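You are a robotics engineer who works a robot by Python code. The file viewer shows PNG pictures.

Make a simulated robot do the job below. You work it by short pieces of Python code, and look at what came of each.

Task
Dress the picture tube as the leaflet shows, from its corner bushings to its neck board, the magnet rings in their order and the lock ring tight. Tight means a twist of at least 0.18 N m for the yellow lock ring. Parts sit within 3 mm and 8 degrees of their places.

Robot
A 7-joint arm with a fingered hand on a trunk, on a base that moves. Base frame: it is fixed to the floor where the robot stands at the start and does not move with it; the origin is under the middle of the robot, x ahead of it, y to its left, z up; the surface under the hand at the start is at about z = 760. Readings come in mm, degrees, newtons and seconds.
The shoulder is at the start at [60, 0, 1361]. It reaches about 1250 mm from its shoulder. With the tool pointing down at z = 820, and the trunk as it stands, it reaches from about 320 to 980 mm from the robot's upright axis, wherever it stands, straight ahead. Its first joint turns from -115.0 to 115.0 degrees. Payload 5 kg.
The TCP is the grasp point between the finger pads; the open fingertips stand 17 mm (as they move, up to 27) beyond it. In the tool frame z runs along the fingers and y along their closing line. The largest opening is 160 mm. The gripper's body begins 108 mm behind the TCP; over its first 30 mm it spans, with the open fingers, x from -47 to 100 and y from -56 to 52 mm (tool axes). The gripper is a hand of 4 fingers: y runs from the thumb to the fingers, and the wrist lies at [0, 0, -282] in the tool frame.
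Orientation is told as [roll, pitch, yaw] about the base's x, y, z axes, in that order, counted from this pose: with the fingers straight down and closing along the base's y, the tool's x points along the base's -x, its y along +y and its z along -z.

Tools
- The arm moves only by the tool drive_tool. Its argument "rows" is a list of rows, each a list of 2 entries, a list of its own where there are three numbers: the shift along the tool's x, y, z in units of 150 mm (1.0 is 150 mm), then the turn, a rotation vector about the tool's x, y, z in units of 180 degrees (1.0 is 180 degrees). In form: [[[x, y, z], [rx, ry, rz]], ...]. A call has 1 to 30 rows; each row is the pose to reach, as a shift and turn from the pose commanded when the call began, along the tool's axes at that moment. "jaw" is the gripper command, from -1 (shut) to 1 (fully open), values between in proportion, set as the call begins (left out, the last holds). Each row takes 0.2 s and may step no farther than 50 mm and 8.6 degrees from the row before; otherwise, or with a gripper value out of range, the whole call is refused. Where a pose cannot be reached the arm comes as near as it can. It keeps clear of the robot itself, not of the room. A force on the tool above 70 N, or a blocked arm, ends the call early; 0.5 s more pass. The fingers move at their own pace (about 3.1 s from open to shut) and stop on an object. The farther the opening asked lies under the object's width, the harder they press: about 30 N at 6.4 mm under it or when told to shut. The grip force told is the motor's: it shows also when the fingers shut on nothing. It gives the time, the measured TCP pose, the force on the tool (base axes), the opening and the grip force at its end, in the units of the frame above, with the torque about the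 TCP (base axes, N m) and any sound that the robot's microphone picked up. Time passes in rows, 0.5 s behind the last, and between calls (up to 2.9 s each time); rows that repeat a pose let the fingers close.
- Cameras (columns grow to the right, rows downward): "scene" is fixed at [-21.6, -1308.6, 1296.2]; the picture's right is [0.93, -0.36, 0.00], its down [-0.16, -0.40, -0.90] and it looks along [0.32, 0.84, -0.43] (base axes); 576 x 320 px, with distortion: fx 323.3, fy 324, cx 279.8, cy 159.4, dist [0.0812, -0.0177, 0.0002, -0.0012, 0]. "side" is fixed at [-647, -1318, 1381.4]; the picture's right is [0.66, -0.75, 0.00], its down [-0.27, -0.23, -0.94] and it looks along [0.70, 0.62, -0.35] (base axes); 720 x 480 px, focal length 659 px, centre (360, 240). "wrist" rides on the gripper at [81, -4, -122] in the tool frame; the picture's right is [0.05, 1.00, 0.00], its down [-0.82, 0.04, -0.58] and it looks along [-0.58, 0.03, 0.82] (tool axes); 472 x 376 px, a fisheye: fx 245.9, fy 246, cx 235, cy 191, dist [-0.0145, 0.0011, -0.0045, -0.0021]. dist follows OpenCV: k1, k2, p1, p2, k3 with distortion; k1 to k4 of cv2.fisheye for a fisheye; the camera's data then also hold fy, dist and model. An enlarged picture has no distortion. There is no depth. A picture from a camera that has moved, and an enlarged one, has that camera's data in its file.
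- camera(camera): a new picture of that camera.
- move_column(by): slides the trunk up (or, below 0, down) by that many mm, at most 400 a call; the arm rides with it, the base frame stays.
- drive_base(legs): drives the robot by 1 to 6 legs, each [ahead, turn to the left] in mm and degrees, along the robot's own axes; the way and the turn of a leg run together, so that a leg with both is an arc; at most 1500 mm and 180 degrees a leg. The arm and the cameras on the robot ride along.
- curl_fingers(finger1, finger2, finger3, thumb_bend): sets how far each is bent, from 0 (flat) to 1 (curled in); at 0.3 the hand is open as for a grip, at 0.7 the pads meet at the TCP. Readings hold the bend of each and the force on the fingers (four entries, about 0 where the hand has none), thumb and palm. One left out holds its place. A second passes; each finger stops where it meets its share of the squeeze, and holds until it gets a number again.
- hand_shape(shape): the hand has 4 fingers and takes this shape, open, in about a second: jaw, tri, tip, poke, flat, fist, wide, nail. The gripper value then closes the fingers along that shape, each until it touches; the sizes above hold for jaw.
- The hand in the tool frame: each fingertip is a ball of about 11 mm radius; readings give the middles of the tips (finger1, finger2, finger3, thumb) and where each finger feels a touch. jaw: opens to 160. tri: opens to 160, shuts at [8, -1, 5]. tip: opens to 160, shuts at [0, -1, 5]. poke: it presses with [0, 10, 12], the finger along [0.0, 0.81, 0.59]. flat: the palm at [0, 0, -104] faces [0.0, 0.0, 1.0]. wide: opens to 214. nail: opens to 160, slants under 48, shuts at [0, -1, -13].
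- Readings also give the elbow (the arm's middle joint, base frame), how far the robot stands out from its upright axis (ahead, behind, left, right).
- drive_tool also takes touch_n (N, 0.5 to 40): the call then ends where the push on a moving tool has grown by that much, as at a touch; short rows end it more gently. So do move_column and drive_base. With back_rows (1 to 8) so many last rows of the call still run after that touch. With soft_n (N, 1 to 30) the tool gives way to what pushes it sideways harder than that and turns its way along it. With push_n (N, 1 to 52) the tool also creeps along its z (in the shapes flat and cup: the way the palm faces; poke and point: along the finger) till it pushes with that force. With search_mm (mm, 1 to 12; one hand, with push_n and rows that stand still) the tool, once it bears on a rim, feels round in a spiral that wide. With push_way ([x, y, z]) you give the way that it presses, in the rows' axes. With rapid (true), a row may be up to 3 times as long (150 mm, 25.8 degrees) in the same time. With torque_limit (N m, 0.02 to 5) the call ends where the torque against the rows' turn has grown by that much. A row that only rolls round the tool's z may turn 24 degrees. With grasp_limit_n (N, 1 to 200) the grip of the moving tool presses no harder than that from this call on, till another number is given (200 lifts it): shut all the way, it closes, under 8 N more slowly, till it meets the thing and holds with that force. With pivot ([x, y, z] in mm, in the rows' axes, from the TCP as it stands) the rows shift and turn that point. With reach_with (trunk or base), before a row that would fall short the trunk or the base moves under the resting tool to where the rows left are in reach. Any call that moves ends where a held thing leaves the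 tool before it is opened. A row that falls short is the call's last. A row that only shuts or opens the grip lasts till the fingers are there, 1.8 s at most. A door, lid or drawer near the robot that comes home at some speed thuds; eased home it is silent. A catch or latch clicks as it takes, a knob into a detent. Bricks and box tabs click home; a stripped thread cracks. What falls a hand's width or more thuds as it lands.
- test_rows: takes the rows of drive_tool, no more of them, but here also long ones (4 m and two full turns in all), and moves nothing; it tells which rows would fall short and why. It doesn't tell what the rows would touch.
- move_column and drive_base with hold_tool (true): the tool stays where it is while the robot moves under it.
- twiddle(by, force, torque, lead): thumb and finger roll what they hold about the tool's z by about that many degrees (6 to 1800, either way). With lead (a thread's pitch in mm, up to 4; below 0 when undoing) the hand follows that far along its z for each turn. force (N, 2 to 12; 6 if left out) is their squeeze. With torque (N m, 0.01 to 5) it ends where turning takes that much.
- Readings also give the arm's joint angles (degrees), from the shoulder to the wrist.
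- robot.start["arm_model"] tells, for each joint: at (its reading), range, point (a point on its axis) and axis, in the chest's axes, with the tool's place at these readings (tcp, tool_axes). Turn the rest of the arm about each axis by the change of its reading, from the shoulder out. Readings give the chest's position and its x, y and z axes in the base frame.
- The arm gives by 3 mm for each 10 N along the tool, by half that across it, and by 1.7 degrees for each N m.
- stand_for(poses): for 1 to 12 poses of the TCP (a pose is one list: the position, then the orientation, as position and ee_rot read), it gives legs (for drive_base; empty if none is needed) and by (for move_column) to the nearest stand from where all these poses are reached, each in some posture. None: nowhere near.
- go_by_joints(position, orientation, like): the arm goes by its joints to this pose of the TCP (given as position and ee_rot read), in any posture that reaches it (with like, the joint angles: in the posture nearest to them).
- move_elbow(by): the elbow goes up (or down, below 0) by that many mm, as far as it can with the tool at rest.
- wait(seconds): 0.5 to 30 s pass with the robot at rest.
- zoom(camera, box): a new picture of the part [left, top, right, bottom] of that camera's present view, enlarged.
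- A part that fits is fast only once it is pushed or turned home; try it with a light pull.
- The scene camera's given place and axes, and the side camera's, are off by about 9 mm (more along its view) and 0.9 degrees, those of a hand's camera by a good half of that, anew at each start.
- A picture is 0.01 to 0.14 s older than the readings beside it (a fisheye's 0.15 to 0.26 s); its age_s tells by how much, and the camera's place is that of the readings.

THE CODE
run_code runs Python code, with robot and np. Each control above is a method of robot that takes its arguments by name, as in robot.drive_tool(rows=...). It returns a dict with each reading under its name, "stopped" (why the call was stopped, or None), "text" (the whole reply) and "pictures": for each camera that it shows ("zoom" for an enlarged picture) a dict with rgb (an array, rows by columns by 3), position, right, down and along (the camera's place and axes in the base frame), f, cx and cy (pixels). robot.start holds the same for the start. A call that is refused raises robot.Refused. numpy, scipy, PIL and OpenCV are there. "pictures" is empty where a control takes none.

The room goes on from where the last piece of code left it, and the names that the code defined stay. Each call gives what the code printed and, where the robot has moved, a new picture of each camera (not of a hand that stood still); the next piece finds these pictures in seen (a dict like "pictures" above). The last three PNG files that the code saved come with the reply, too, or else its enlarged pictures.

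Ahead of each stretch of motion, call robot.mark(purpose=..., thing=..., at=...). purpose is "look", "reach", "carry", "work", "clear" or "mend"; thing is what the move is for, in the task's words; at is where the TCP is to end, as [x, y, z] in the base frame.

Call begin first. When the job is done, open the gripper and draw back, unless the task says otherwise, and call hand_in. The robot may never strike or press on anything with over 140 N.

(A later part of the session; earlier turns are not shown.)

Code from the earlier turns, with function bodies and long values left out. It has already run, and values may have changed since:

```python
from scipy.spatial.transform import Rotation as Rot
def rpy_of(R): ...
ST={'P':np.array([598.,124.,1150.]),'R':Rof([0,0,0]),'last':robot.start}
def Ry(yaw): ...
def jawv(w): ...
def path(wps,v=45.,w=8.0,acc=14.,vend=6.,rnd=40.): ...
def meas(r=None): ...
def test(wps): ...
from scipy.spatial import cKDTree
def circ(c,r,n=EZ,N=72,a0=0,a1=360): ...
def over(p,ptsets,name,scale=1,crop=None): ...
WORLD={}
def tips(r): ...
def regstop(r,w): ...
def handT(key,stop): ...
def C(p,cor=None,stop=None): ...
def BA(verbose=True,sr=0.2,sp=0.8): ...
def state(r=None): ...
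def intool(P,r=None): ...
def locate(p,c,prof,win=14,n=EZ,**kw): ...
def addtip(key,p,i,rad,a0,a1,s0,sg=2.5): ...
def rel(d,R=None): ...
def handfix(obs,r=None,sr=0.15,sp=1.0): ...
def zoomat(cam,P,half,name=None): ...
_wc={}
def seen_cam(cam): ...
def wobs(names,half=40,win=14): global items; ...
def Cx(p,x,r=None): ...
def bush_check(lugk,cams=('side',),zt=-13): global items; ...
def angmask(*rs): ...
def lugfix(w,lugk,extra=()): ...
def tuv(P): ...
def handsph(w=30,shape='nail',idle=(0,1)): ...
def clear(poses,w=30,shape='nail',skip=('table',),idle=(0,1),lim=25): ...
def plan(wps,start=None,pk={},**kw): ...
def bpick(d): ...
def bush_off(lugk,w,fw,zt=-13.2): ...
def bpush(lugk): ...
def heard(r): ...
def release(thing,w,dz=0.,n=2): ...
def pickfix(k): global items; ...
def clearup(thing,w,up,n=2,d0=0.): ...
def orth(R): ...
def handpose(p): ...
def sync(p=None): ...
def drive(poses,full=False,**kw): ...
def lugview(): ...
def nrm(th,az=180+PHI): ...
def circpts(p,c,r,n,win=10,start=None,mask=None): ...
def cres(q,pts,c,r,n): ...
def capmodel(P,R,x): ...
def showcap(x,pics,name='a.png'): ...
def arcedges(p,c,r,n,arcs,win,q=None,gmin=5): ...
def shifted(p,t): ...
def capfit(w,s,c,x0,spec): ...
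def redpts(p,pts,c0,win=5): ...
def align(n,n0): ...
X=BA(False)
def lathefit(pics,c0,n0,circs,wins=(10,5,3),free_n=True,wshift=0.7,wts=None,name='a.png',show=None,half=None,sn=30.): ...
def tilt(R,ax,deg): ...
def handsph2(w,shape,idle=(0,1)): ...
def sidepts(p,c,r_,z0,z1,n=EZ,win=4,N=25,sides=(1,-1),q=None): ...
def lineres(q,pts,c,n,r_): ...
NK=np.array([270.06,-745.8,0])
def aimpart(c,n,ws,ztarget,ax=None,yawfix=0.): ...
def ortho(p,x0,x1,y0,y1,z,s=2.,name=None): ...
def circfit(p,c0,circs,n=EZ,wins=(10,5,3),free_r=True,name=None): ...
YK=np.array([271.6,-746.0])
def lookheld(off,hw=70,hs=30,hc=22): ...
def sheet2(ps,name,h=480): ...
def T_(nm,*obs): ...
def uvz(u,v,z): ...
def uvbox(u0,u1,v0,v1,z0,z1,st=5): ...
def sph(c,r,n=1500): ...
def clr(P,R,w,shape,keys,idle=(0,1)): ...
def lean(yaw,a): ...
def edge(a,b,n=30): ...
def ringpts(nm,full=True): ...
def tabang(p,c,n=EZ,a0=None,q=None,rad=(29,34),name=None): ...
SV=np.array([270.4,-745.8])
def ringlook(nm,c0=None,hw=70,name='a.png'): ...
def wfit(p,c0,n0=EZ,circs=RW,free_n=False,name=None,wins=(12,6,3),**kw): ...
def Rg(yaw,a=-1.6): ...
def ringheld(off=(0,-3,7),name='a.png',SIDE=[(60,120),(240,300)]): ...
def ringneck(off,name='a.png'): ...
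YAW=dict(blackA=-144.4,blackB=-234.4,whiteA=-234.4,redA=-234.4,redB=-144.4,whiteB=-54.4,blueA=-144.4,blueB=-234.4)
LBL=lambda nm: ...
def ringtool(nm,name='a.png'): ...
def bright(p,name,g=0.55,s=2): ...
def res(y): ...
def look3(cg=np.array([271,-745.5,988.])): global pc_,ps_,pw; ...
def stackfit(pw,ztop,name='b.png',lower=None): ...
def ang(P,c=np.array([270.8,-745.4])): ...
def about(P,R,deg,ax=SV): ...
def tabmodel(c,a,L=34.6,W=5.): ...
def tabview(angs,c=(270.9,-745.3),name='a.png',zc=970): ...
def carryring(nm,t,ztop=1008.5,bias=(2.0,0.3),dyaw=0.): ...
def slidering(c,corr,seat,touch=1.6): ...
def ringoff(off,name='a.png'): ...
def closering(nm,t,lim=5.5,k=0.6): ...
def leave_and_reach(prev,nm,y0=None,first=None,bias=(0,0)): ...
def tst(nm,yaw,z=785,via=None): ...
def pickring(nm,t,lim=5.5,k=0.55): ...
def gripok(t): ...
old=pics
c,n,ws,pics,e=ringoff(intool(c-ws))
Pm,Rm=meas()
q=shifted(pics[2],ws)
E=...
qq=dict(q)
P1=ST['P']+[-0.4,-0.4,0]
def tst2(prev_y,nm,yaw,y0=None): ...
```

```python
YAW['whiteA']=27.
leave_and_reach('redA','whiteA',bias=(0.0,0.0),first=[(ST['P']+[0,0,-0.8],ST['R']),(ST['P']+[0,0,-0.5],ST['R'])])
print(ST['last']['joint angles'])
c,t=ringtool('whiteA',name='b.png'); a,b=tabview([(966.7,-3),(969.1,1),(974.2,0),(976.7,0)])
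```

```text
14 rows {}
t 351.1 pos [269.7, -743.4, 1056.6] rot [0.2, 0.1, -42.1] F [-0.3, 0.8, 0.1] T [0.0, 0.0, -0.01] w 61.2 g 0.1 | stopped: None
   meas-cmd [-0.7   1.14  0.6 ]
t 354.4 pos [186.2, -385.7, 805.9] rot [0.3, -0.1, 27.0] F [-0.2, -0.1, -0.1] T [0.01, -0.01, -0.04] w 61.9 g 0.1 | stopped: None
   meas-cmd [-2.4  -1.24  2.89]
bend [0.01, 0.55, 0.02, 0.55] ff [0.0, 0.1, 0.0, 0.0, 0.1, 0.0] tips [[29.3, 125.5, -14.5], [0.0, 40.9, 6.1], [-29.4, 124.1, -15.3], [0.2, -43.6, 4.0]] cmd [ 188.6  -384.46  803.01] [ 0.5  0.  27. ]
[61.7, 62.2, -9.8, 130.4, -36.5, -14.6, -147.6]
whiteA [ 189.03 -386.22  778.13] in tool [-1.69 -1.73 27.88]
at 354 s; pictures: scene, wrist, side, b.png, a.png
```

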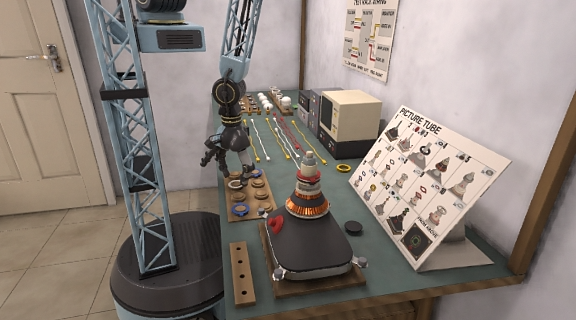

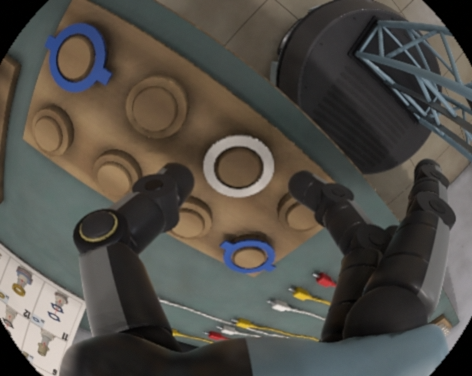

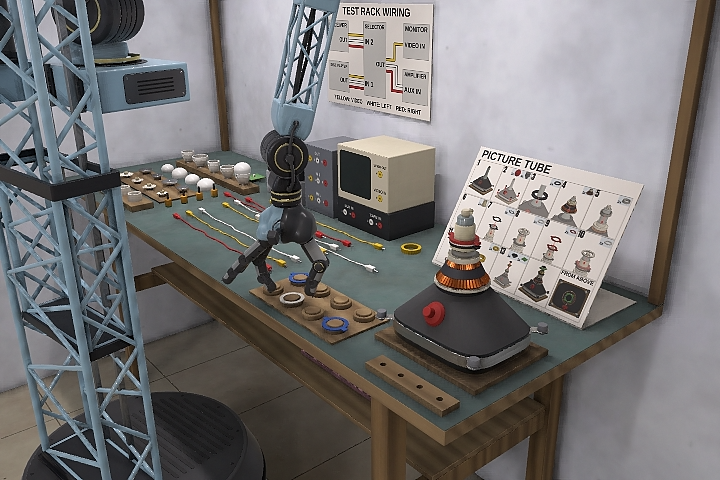

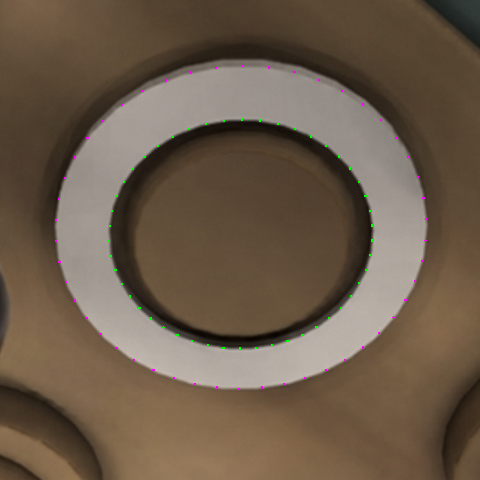

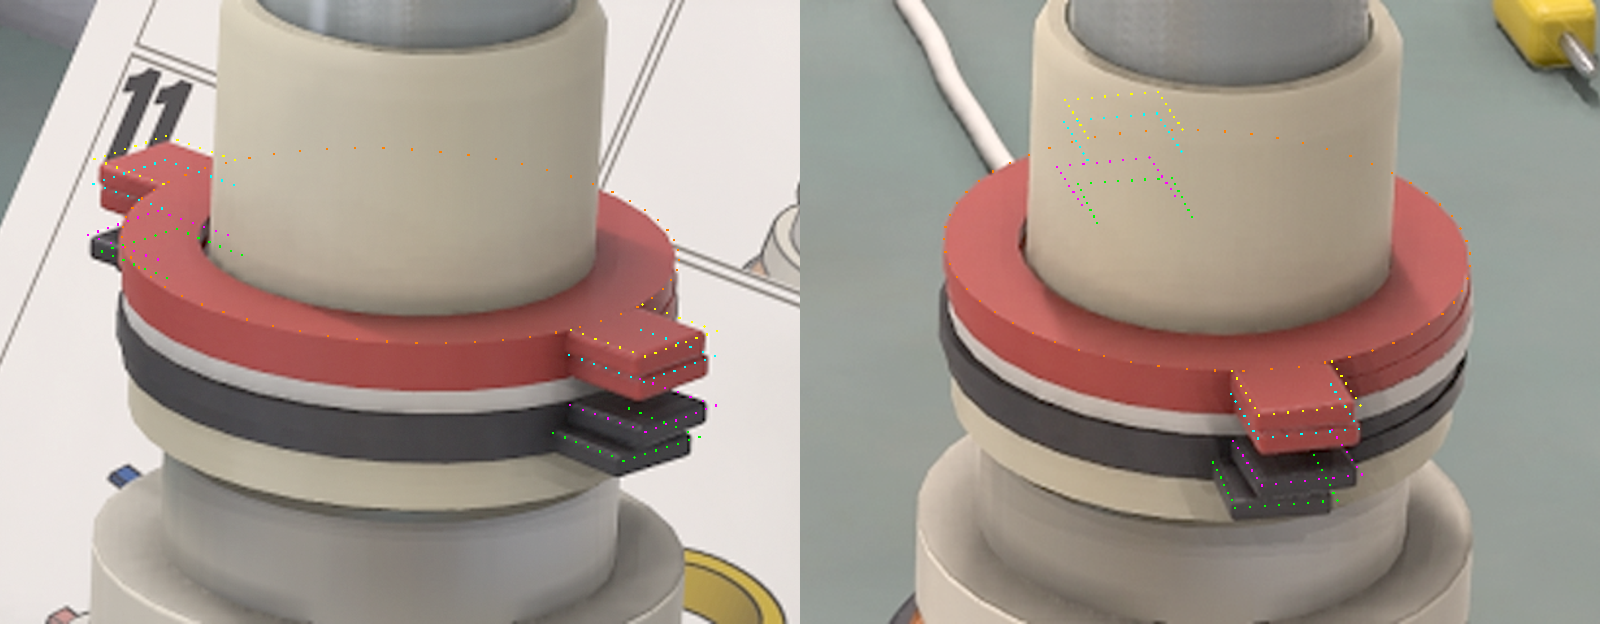

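```python
c,t=pickring('whiteA',t)
if gripok(t):
    off=carryring('whiteA',t,bias=(0.9,0.5),dyaw=-81.4); YAW['whiteA']=-54.4; print(ST['last']['joint angles']); c,n,ws,pics,e=ringoff(off)
```

```text
t 356.3 pos [188.7, -386.2, 784.0] rot [0.3, -0.1, 27.0] F [0.1, -0.2, 0.9] T [-0.02, -0.04, 0.0] w 61.9 g 0.1 | stopped: stopped in row 7: the force on the tool changed by as much as was asked; the commanded pose now lies on the row's line, as far along as the tool got
   meas-cmd [-0.79 -2.06  0.  ]
bend [0.01, 0.55, 0.02, 0.55] ff [0.1, 0.1, 0.1, 0.0, 0.5, 0.0] tips [[29.3, 125.5, -14.5], [0.0, 40.9, 6.1], [-29.4, 124.1, -15.3], [0.2, -43.6, 4.0]] cmd [ 189.49 -384.14  784.  ] [ 0.5  0.  27. ]
[None, None, None, [-0.9, -49.8, 18.2]]
whiteA [ 188.75 -386.67  778.79] in tool [-1.39 -0.99  6.26]
t 358.4 pos [188.2, -385.1, 785.2] rot [0.3, -0.1, 27.0] F [0.2, -0.1, 1.5] T [-0.03, -0.02, -0.03] w 46.4 g 5.5 | stopped: None
['mean force: [0.2, -0.57, 0.91]']
   meas-cmd [-1.89 -1.61  1.2 ]
bend [0.21, 0.59, 0.22, 0.58] ff [0.0, 4.6, 0.0, 0.1, 5.2, 0.0] tips [[29.9, 101.5, 2.4], [0.2, 33.6, 6.0], [-30.1, 99.9, 3.5], [-0.6, -37.2, 3.8]] cmd [ 190.09 -383.49  784.  ] [ 0.5  0.  27. ]
[None, [-1.1, 24.8, 6.0], None, [0.6, -28.0, 8.0]]
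whiteA [ 189.18 -385.32  779.36] in tool [-0.52 -0.73  6.04]
20 rows {}
clear ring 34.0 hand 31.3
t 363.4 pos [271.9, -745.8, 1014.0] rot [0.4, 0.2, -54.3] F [0.5, -0.3, -0.3] T [0.01, 0.02, 0.0] w 46.0 g 4.6 | stopped: None
   meas-cmd [ 0.36 -1.31 -1.15]
bend [0.25, 0.59, 0.25, 0.58] ff [0.1, 4.4, 0.0, 0.1, 4.3, 0.1] tips [[30.3, 97.7, 2.2], [0.2, 33.6, 6.0], [-29.7, 98.1, 4.1], [-0.2, -35.7, 4.2]] cmd [ 271.54 -744.49 1015.15] [  0.5   0.  -54.4]
[None, [-1.1, 23.8, 6.1], None, [1.1, -25.7, 7.4]]
[77.5, 54.4, 5.1, 82.7, -5.5, 43.5, -106.2]
ring [ 270.98 -746.43 1007.8 ] [-0.02 -0.02  1.  ] ws [ 0.19 -1.07 -0.63] tool [-0.82 -0.78  6.95] | off wrist [-2.84 -0.61] fixed [-0.85  0.1 ] use [-0.85 -0.4 ] base [ 0.17 -0.92] tabs [(np.float64(2.5), np.float64(-14.0)), (np.float64(29.6), np.float64(-12.0))]
at 363 s; pictures: scene, wrist, side, a.png, b.png
```

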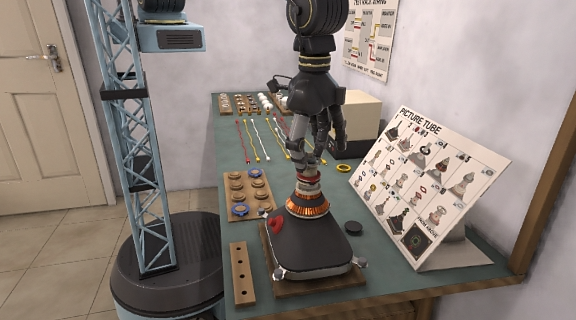

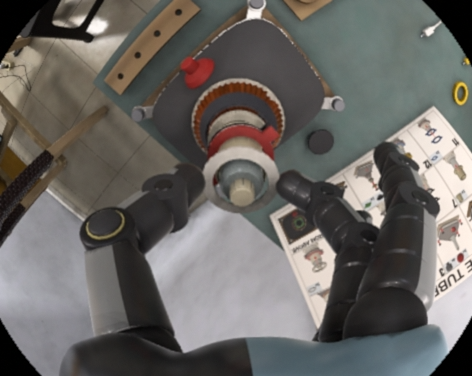

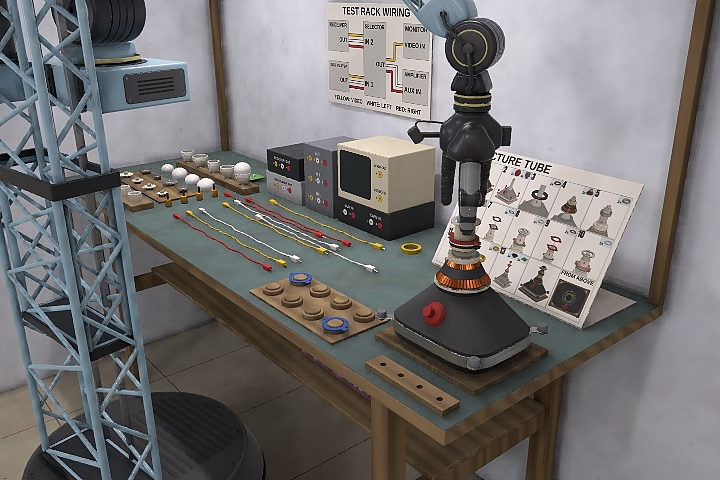

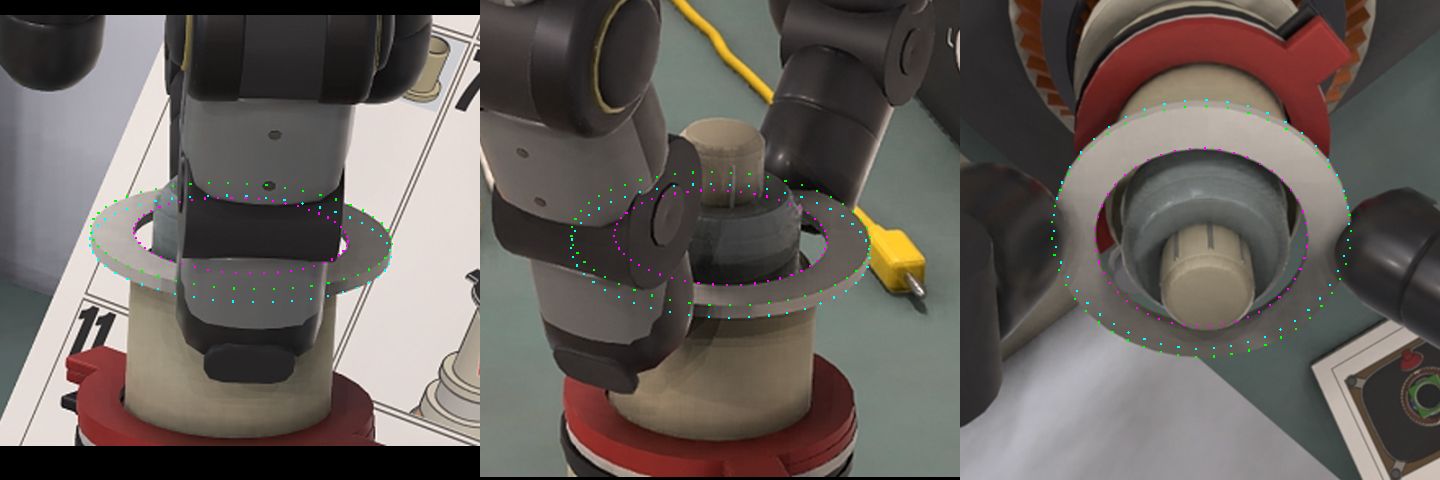

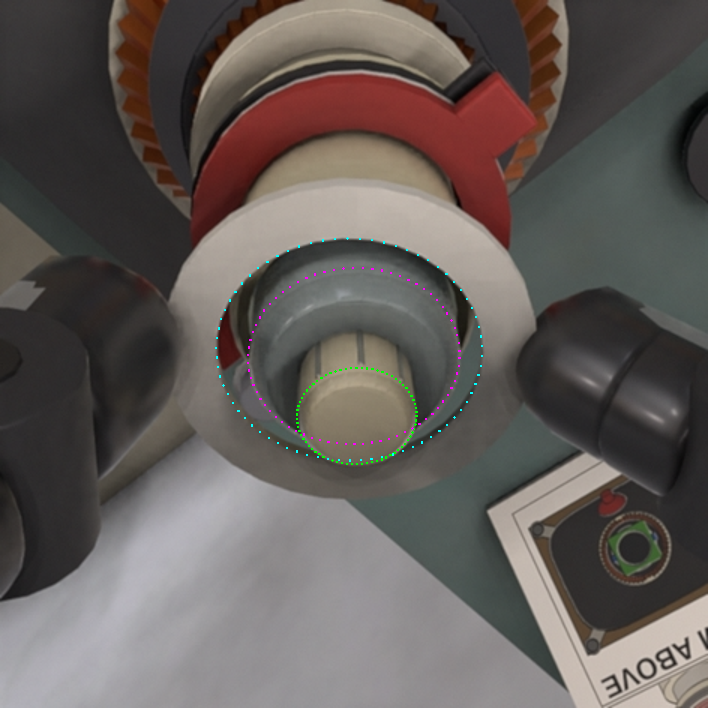

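```python
r=slidering(c,-e*0.8,978.8,touch=2.0)
look3(np.array([271,-745.5,985.]))
for y in (-54.4,-144.4): tst2(-54.4,'blueA',y)
tst2(-54.4,'blueB',-234.4); tst2(-54.4,'blueB',35.6); tst2(-54.4,'blueB',28)
```

```text
t 366.1 pos [272.7, -742.8, 991.4] rot [0.3, 0.2, -54.3] F [0.6, 0.8, 2.1] T [-0.03, 0.01, 0.02] w 41.6 g 5.9 | stopped: stopped in row 11: the force on the tool changed by as much as was asked; the commanded pose now lies on the row's line, as far along as the tool got
   meas-cmd [1.05 0.78 0.02]
bend [0.22, 0.61, 0.23, 0.59] ff [0.0, 4.4, 0.0, 0.0, 3.6, 0.1] tips [[30.5, 99.7, 2.0], [-0.2, 30.2, 6.6], [-30.1, 100.5, 2.3], [0.0, -33.1, 2.5]] cmd [ 271.65 -743.58  991.38] [  0.5   0.  -54.4]
[None, [-0.8, 22.0, 6.9], None, [0.8, -26.1, 11.0]]
15 rows {}
blueA -54.4 every row is in reach {}
15 rows {}
blueA -144.4 every row is in reach {}
23 rows {'neck': (10.3, 41, [30.0, 124.0, -15.0])}
blueB -234.4 every row is in reach {}
14 rows {}
blueB 35.6 every row is in reach {}
13 rows {}
blueB 28 every row is in reach {'r_blackB': 8.0}
at 366 s; pictures: scene, wrist, side, a.png
```

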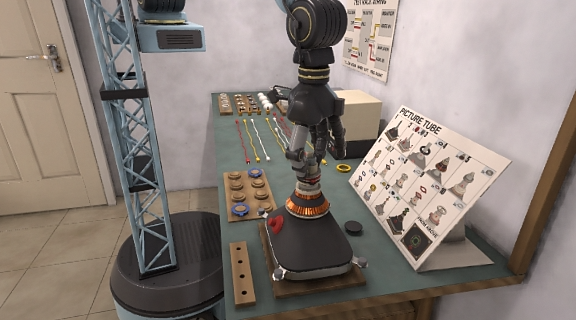

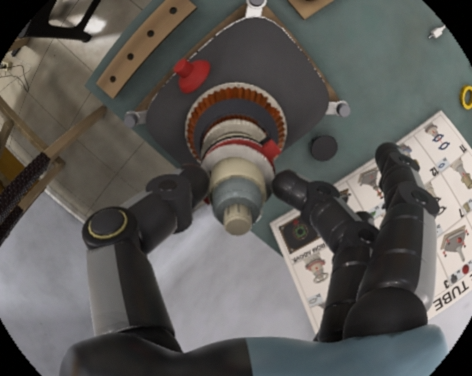

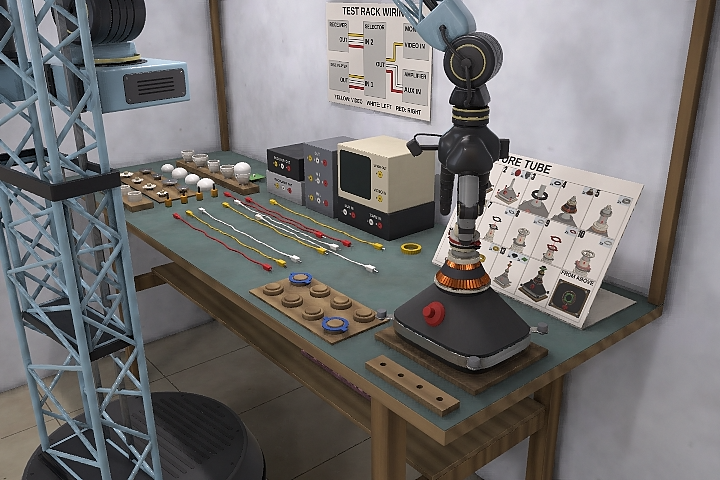

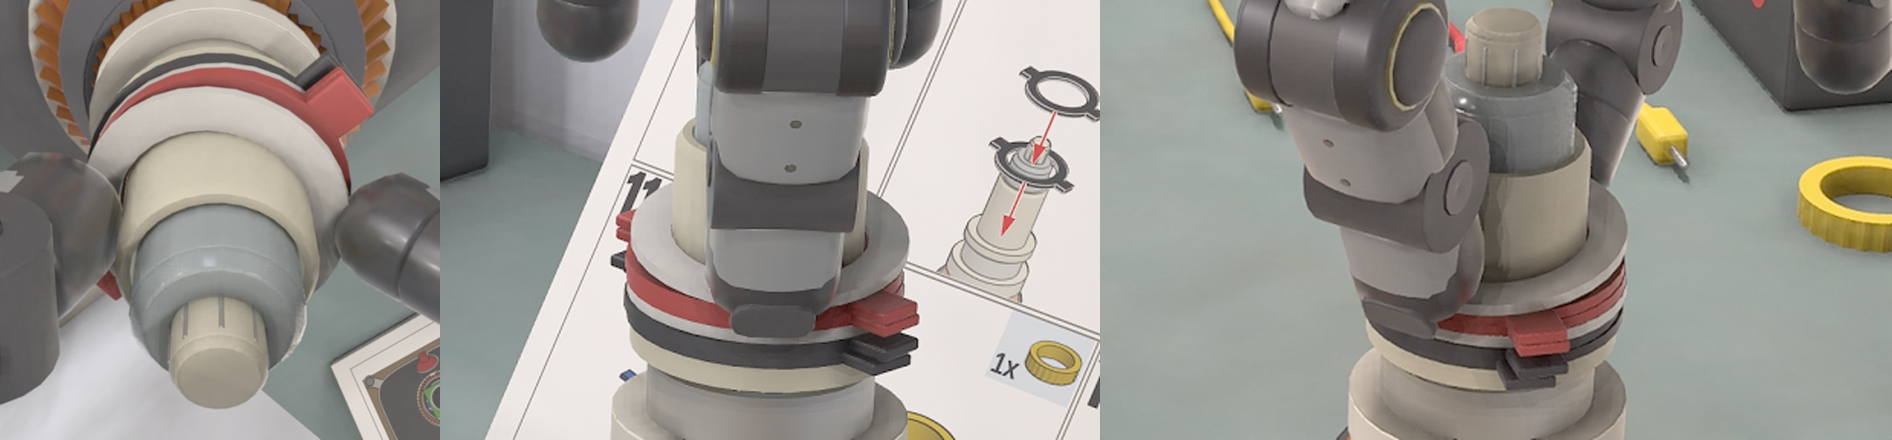

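```python
YAW['blueA']=-144.4
leave_and_reach('whiteA','blueA',bias=(0.8,1.2))
print(ST['last']['joint angles'])
c,t=ringtool('blueA',name='b.png'); a,b=tabview([(966.7,-3),(969.1,1),(974.0,0),(976.4,0),(978.8,90)])
```

```text
15 rows {}
t 369.0 pos [272.1, -744.6, 1055.3] rot [-0.1, -0.1, -67.6] F [-0.5, -0.4, 0.1] T [0.01, 0.0, 0.02] w 62.5 g 0.1 | stopped: None
   meas-cmd [ 0.45 -1.02 -0.7 ]
t 372.4 pos [271.8, -324.3, 804.3] rot [0.2, 0.0, -144.2] F [-0.2, -0.1, -0.7] T [-0.01, 0.0, 0.0] w 62.5 g 0.2 | stopped: None
   meas-cmd [-2.39  0.63  1.29]
bend [0.02, 0.55, 0.05, 0.54] ff [0.1, 0.0, 0.0, 0.0, 0.1, 0.0] tips [[30.1, 121.2, -12.8], [0.1, 41.3, 6.0], [-29.9, 119.3, -9.8], [0.2, -43.7, 4.0]] cmd [ 274.19 -324.93  803.01] [   0.5    0.  -144.4]
[66.3, 62.7, 9.0, 132.7, 28.3, -17.3, -35.1]
blueA [ 271.64 -325.31  779.34] in tool [-0.72  1.69 26.44]
at 372 s; pictures: scene, wrist, side, b.png, a.png
```

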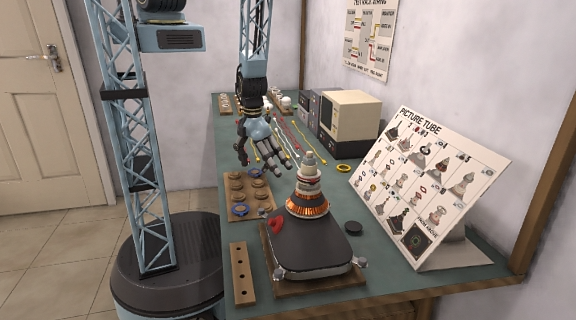

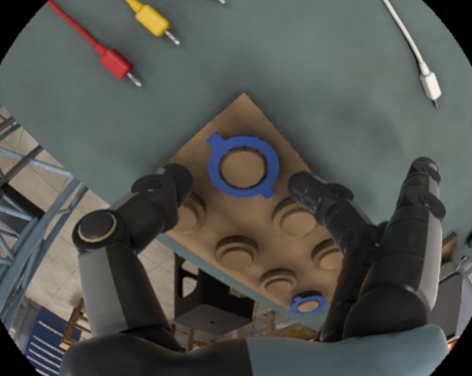

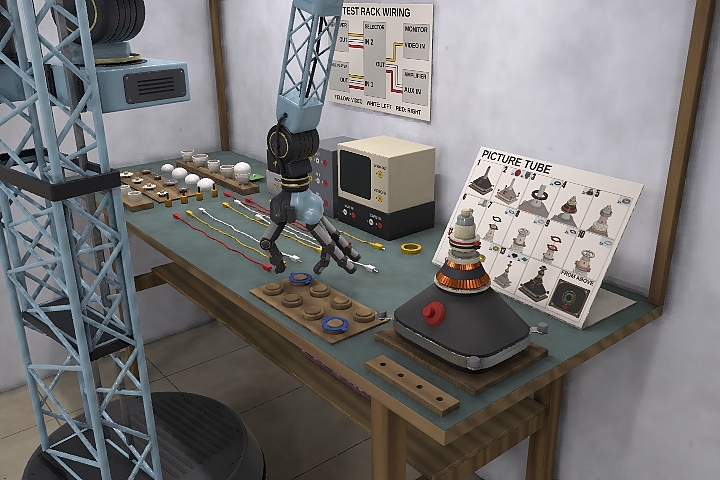

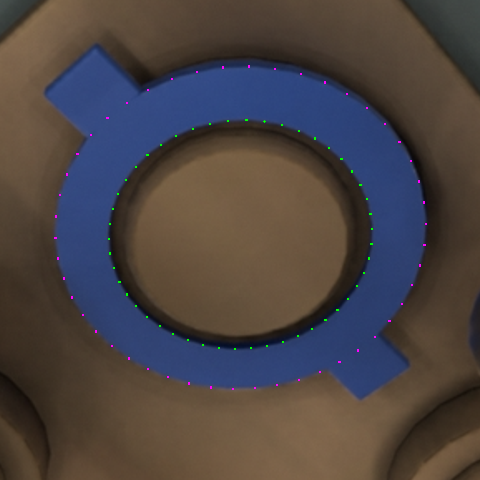

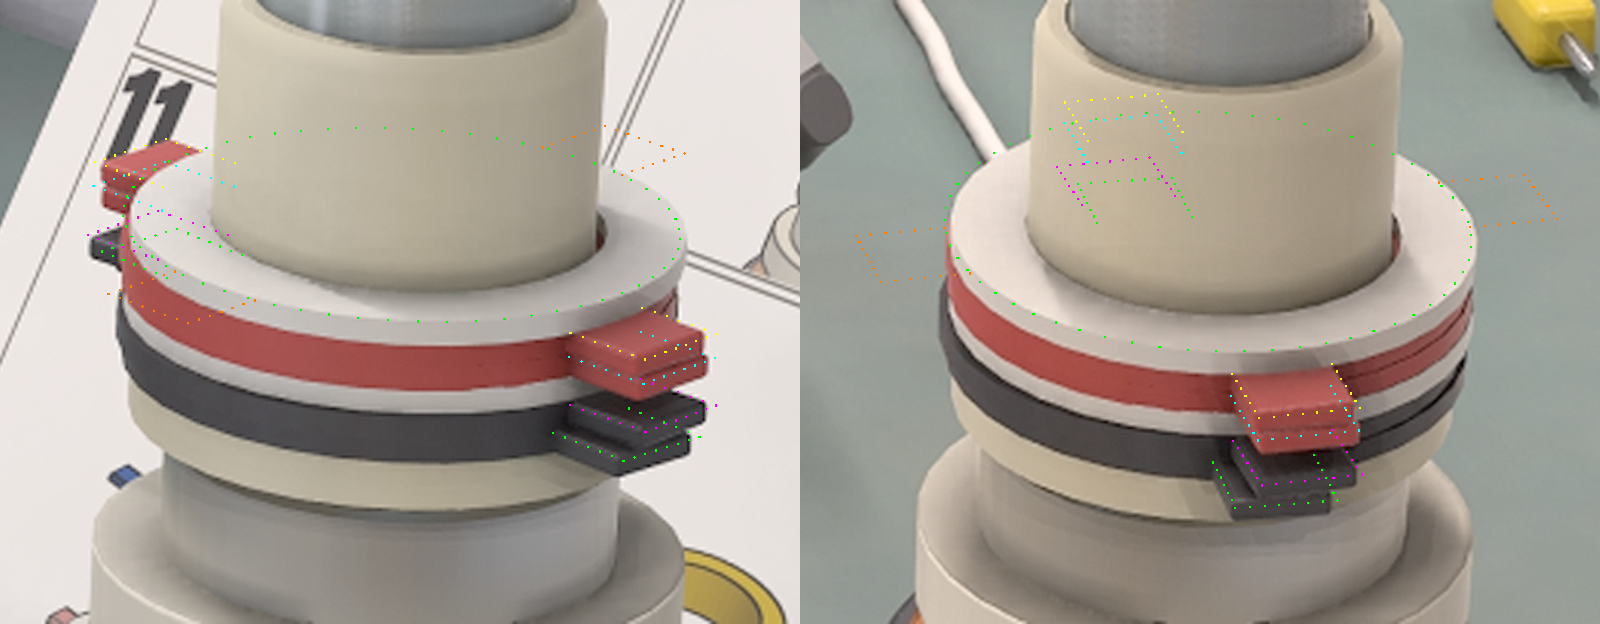

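```python
def carryring(nm,t,ztop=1008.0,bias=(2.0,0.3),dyaw=0.):
    R0=ST['R']; R_=Rot.from_euler('z',dyaw,degrees=True).as_matrix()@R0; off=np.array(t)+[0,0,0.8]
    Pn=np.r_[SV+bias,ztop]-R_@off; P0=ST['P'].copy()
    first=[(P0+[0,0,z],R0) for z in (3,9,19)]
    L=np.linalg.norm((Pn-P0)[:2]); mid=P0+(Pn-P0)*(1-min(170,L*0.75)/L)
    wps=[(np.r_[P0[:2],880],R0),(np.r_[mid[:2],1062],R_),(np.r_[Pn[:2],1080],R_),(Pn+[0,0,0.8],R_)]
    ps=plan(wps,start=first[-1],pk=dict(v=45,acc=12,rnd=40,vend=3),shape='tip',w=47,lim=10,skip=('table','ringboard','neck','sleeve','r_'+nm))+[(Pn,R_)]
    sv=dict(ST); ST['P'],ST['R']=first[-1]; dense=path(wps,v=10,acc=10,rnd=40); ST.update(sv)
    T=cKDTree(np.vstack([WORLD[k] for k in ('neck','sleeve','yoke','funnel','lug-+')])); S=handsph(47,'tip')
    pre=[(p,R) for p,R in dense if np.linalg.norm((p-Pn)[:2])>1]
    a=min(T.query(np.vstack([circ(p+R@off,r_,N=24) for r_ in (18.5,26,36)]))[0].min() for p,R in pre); b=min((T.query(p+S[:,:3]@R.T)[0]-S[:,3]).min() for p,R in pre)
    print('clear ring',round(a,1),'hand',round(b,1)); assert a>10 and b>8
    robot.mark(purpose='carry',thing=LBL(nm),at=[270,-746,988])
    r=drive(first+ps); state(); print(r.get('touch')); return off
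c,t=pickring('blueA',t)
if gripok(t):
    off=carryring('blueA',t,bias=(2.2,0.0)); print(ST['last']['joint angles']); c,n,ws,pics,e=ringoff(off)
```

```text
t 374.3 pos [273.5, -325.6, 783.9] rot [0.2, 0.0, -144.2] F [-0.6, -0.1, 0.7] T [0.04, 0.04, 0.02] w 62.5 g 0.0 | stopped: stopped in row 7: the force on the tool changed by as much as was asked; the commanded pose now lies on the row's line, as far along as the tool got
   meas-cmd [-1.39  0.99  0.  ]
bend [0.02, 0.55, 0.05, 0.54] ff [0.0, 0.2, 0.0, 0.0, 0.6, 0.0] tips [[30.1, 121.2, -12.8], [0.1, 41.3, 6.0], [-29.9, 119.3, -9.8], [0.2, -43.7, 4.0]] cmd [ 274.89 -326.59  783.9 ] [   0.5    0.  -144.4]
[None, None, None, [1.9, -48.9, 18.1]]
blueA [ 271.44 -324.28  778.8 ] in tool [-0.55 -1.69  5.89]
t 375.6 pos [273.5, -325.5, 784.3] rot [0.1, 0.0, -144.2] F [-1.0, 0.4, 1.8] T [0.05, 0.04, 0.02] w 47.3 g 5.6 | stopped: None
['mean force: [-0.11, 0.65, 1.25]']
   meas-cmd [-1.39  1.09  0.4 ]
bend [0.06, 0.59, 0.05, 0.58] ff [0.0, 3.5, 0.1, 0.0, 4.8, 0.0] tips [[29.8, 119.3, -10.5], [-0.5, 32.8, 6.4], [-29.8, 120.0, -10.6], [0.1, -36.0, 3.8]] cmd [ 274.89 -326.59  783.9 ] [   0.5    0.  -144.4]
[None, [0.0, 24.6, 6.2], None, [0.1, -29.9, 9.6]]
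blueA [ 272.28 -325.64  778.47] in tool [-0.69 -0.02  6.52]
17 rows {}
clear ring 33.8 hand 31.2
t 380.2 pos [272.4, -742.8, 1014.9] rot [0.2, 0.0, -144.2] F [-0.4, -0.2, -0.4] T [-0.03, 0.0, 0.02] w 46.7 g 5.7 | stopped: None
   meas-cmd [-0.73  2.56 -0.42]
bend [0.19, 0.59, 0.16, 0.58] ff [0.1, 4.4, 0.1, 0.1, 4.1, 0.0] tips [[30.0, 104.1, 1.4], [-0.5, 32.8, 6.4], [-30.1, 106.5, -0.2], [0.1, -36.0, 3.8]] cmd [ 273.13 -745.36 1015.32] [   0.5    0.  -144.4]
[None, [0.2, 25.1, 6.1], None, [-0.5, -25.0, 7.9]]
[62.9, 55.1, -17.4, 83.6, 20.6, 44.2, -33.9]
ring [ 272.31 -743.03 1008.72] [-0.03  0.03  1.  ] ws [-0.07 -0.01  1.07] tool [-0.65 -0.4   7.03] | off wrist [ 0.98 -0.84] fixed [ 3.17 -1.14] use [ 2.51 -0.99] base [1.46 2.27] tabs [(np.float64(75.0), np.float64(-0.5)), (np.float64(46.4), np.float64(0.0))]
at 380 s; pictures: scene, wrist, side, a.png, b.png
```

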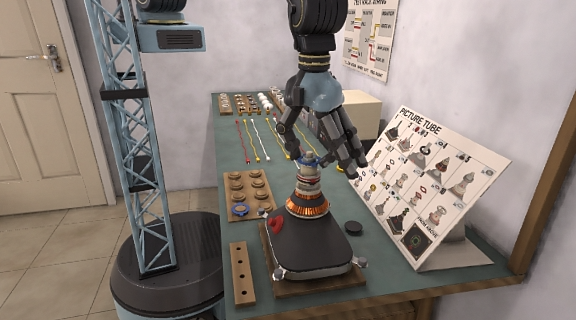

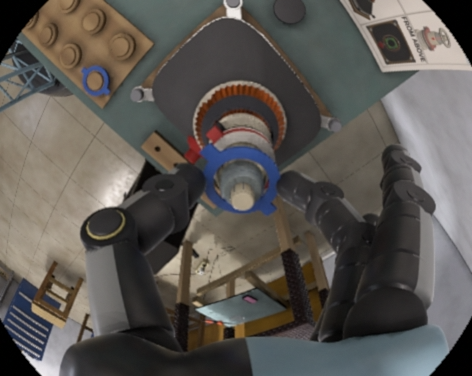

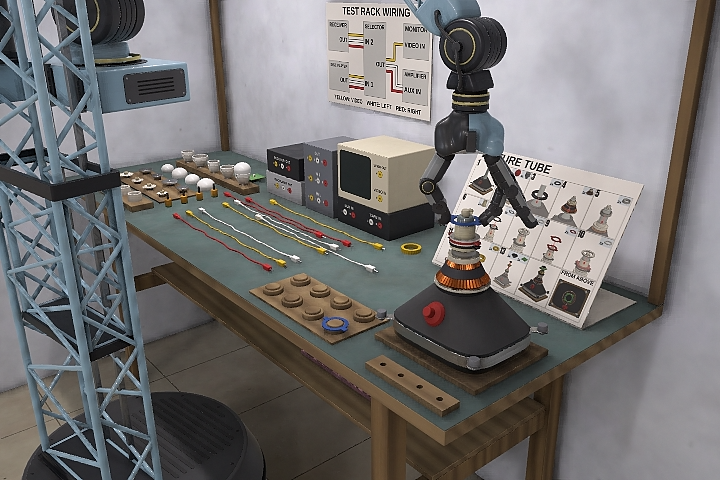

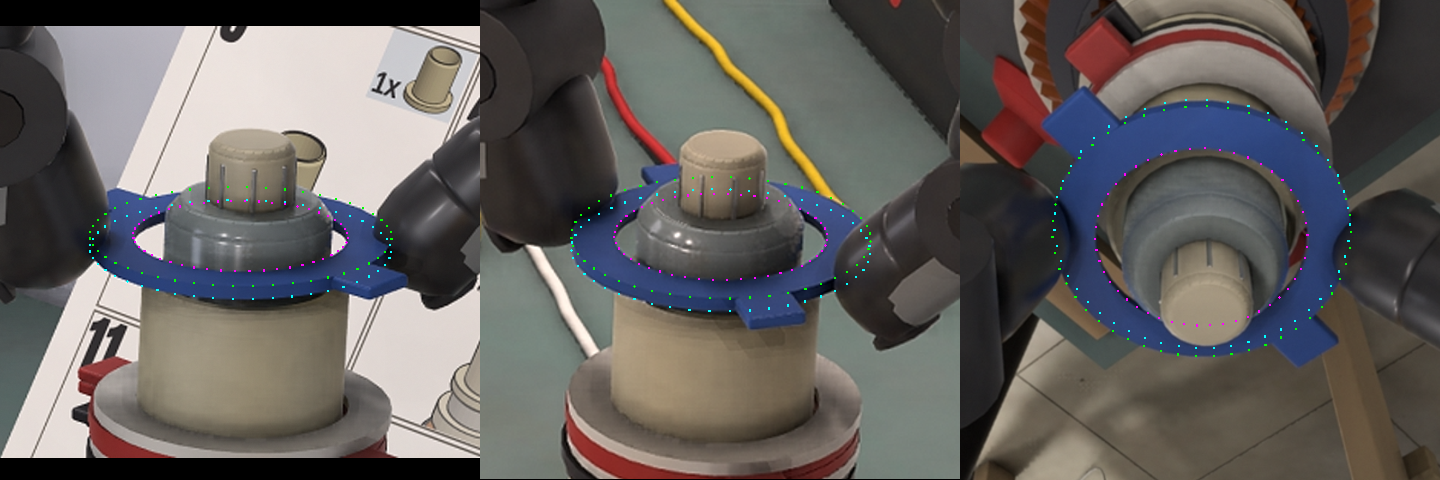

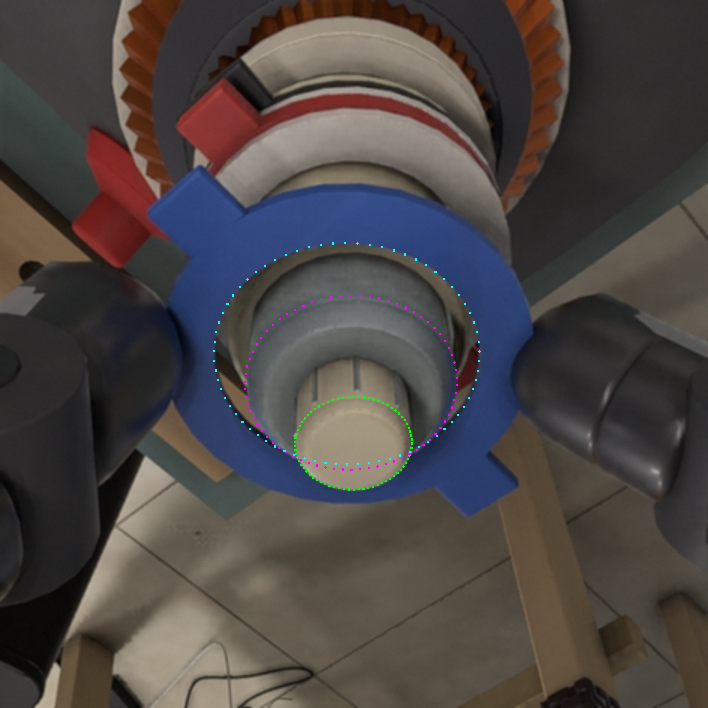

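```python
off=intool(c-ws); P1=ST['P']+np.r_[-e*0.8,-1.8]
r=drive([(P1+[0,0,0.6],ST['R']),(P1,ST['R'])]); c,n,ws,pics,e=ringoff(off)
```

```text
t 380.9 pos [271.9, -746.8, 1014.0] rot [0.2, 0.0, -144.2] F [-0.4, 0.1, -0.3] T [0.01, 0.01, 0.03] w 46.7 g 5.6 | stopped: None
   meas-cmd [-0.06  0.38  0.48]
ring [ 271.11 -746.97 1008.21] [-0.02  0.03  1.  ] ws [-0.26  0.58  0.36] tool [-0.54 -0.4   6.77] | off wrist [-0.96  0.98] fixed [-0.1   1.37] use [-0.36  1.17] base [ 0.39 -1.16] tabs [(np.float64(79.4), np.float64(-1.0)), (np.float64(49.7), np.float64(0.0))]
at 381 s; pictures: scene, wrist, side, a.png, b.png
```

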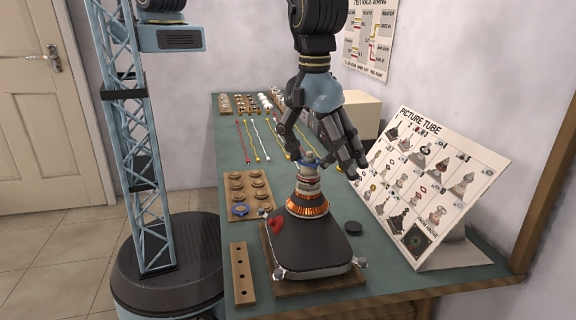

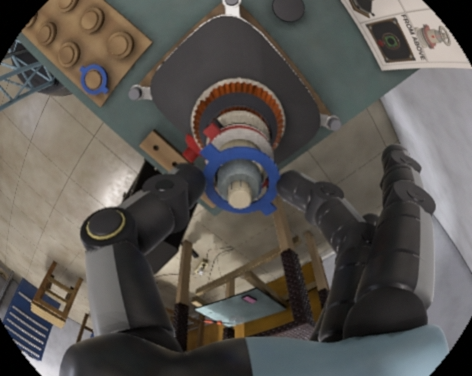

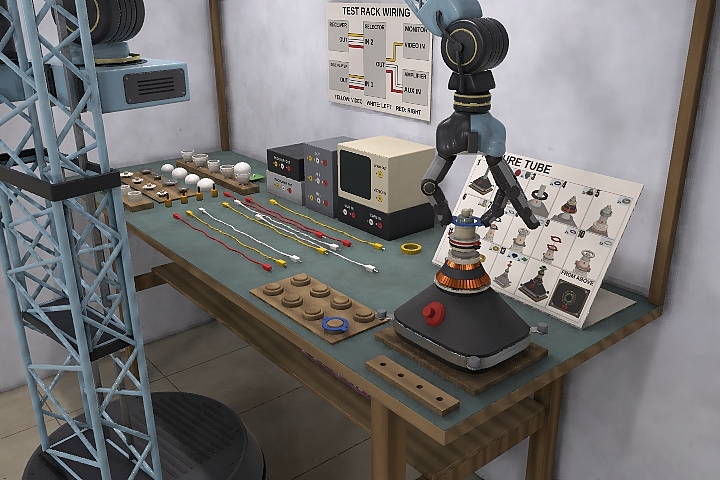

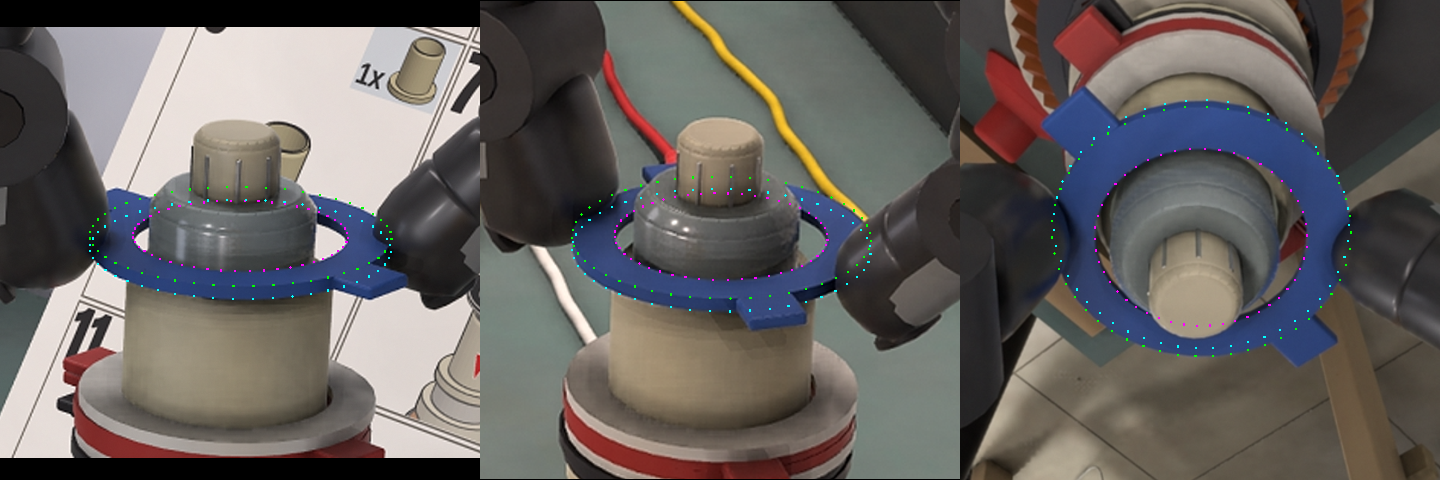

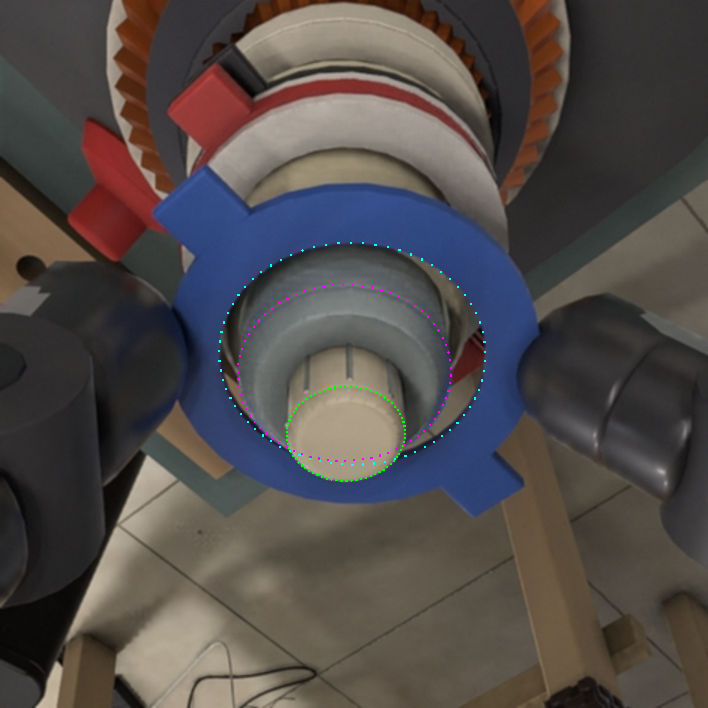

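```python
r=slidering(c,-e*0.6,981.2,touch=1.8)
look3(np.array([271,-745.5,990.]))
```

```text
t 383.0 pos [271.0, -748.1, 1004.3] rot [0.3, 0.0, -144.2] F [1.1, -1.0, 1.2] T [-0.02, 0.03, 0.0] w 41.4 g 5.9 | stopped: stopped in row 8: the force on the tool changed by as much as was asked; the commanded pose now lies on the row's line, as far along as the tool got
   meas-cmd [-0.8  -1.67 -0.02]
bend [0.19, 0.61, 0.16, 0.6] ff [0.1, 3.3, 0.0, 0.0, 2.7, 0.0] tips [[30.0, 104.1, 1.4], [-0.9, 28.3, 4.5], [-30.1, 106.5, -0.2], [0.4, -30.1, 2.8]] cmd [ 271.8  -746.43 1004.32] [   0.5    0.  -144.4]
[None, [-0.4, 21.9, 9.0], None, [1.7, -20.9, 4.9]]
at 385 s; pictures: scene, wrist, side, a.png
```

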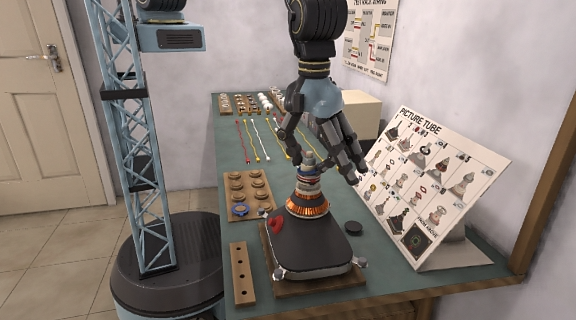

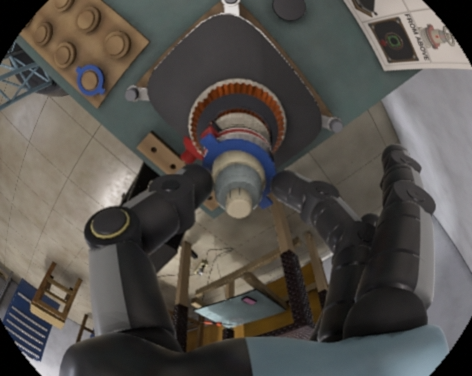

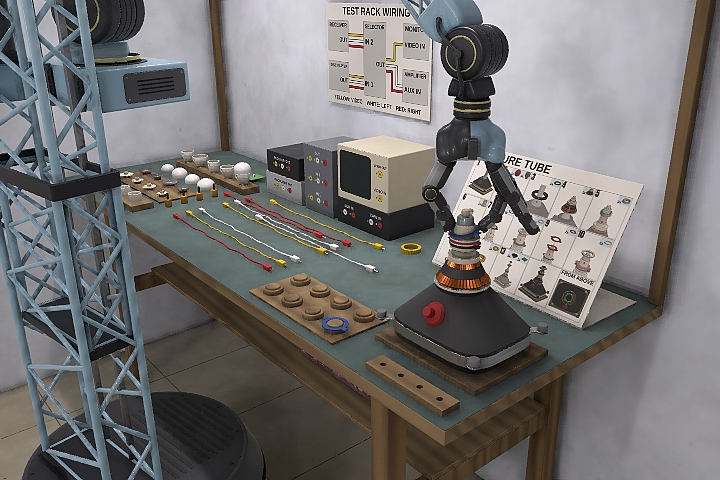

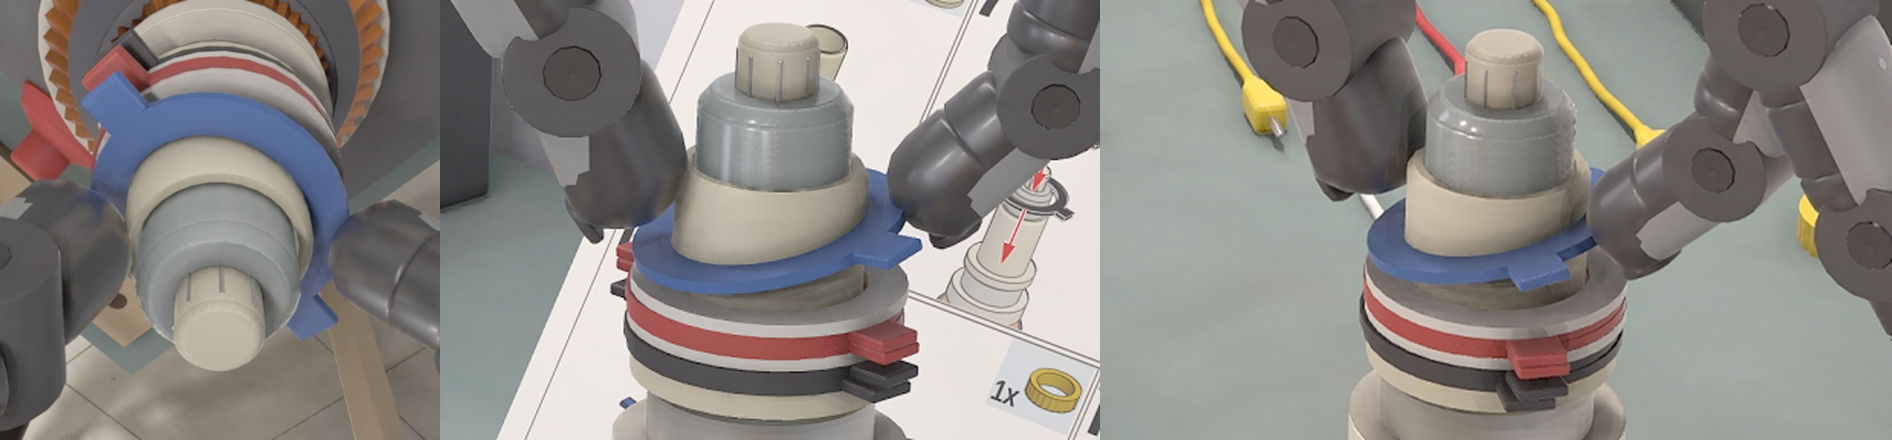

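```python
P1=ST['P']+[0,0,0]
r=drive([(P1+[0,0,-z],ST['R']) for z in (3,6,8.5)]); state()
r=drive([rel([0,0,0])]*2,jaw=jawv(62)); state()
a,b=tabview([(974.0,0),(976.4,0),(981.2,0)],zc=975)
```

```text
t 388.2 pos [270.4, -747.5, 996.0] rot [0.2, 0.0, -144.2] F [-0.1, 0.2, 4.1] T [-0.03, 0.01, 0.01] w 35.2 g 5.8 | stopped: None
   meas-cmd [-1.4  -1.07  0.18]
bend [0.19, 0.63, 0.16, 0.61] ff [0.1, 4.1, 0.1, 0.0, 4.1, 0.0] tips [[30.0, 104.1, 1.4], [0.0, 25.8, 5.3], [-30.1, 106.5, -0.2], [0.2, -29.0, 2.5]] cmd [ 271.8  -746.43  995.82] [   0.5    0.  -144.4]
t 391.4 pos [270.2, -747.9, 996.7] rot [0.2, 0.0, -144.2] F [0.8, 0.2, 0.2] T [0.0, -0.02, 0.02] w 61.6 g 0.0 | stopped: None
['mean force: [0.11, 0.1, 0.07]']
   meas-cmd [-1.6  -1.47  0.88]
bend [0.02, 0.55, 0.01, 0.55] ff [0.1, 0.1, 0.0, 0.0, 0.0, 0.1] tips [[30.2, 123.0, -13.1], [0.2, 41.6, 5.5], [-29.6, 124.8, -15.2], [-0.5, -42.7, 4.0]] cmd [ 271.8  -746.43  995.82] [   0.5    0.  -144.4]
at 391 s; pictures: scene, wrist, side, a.png
```

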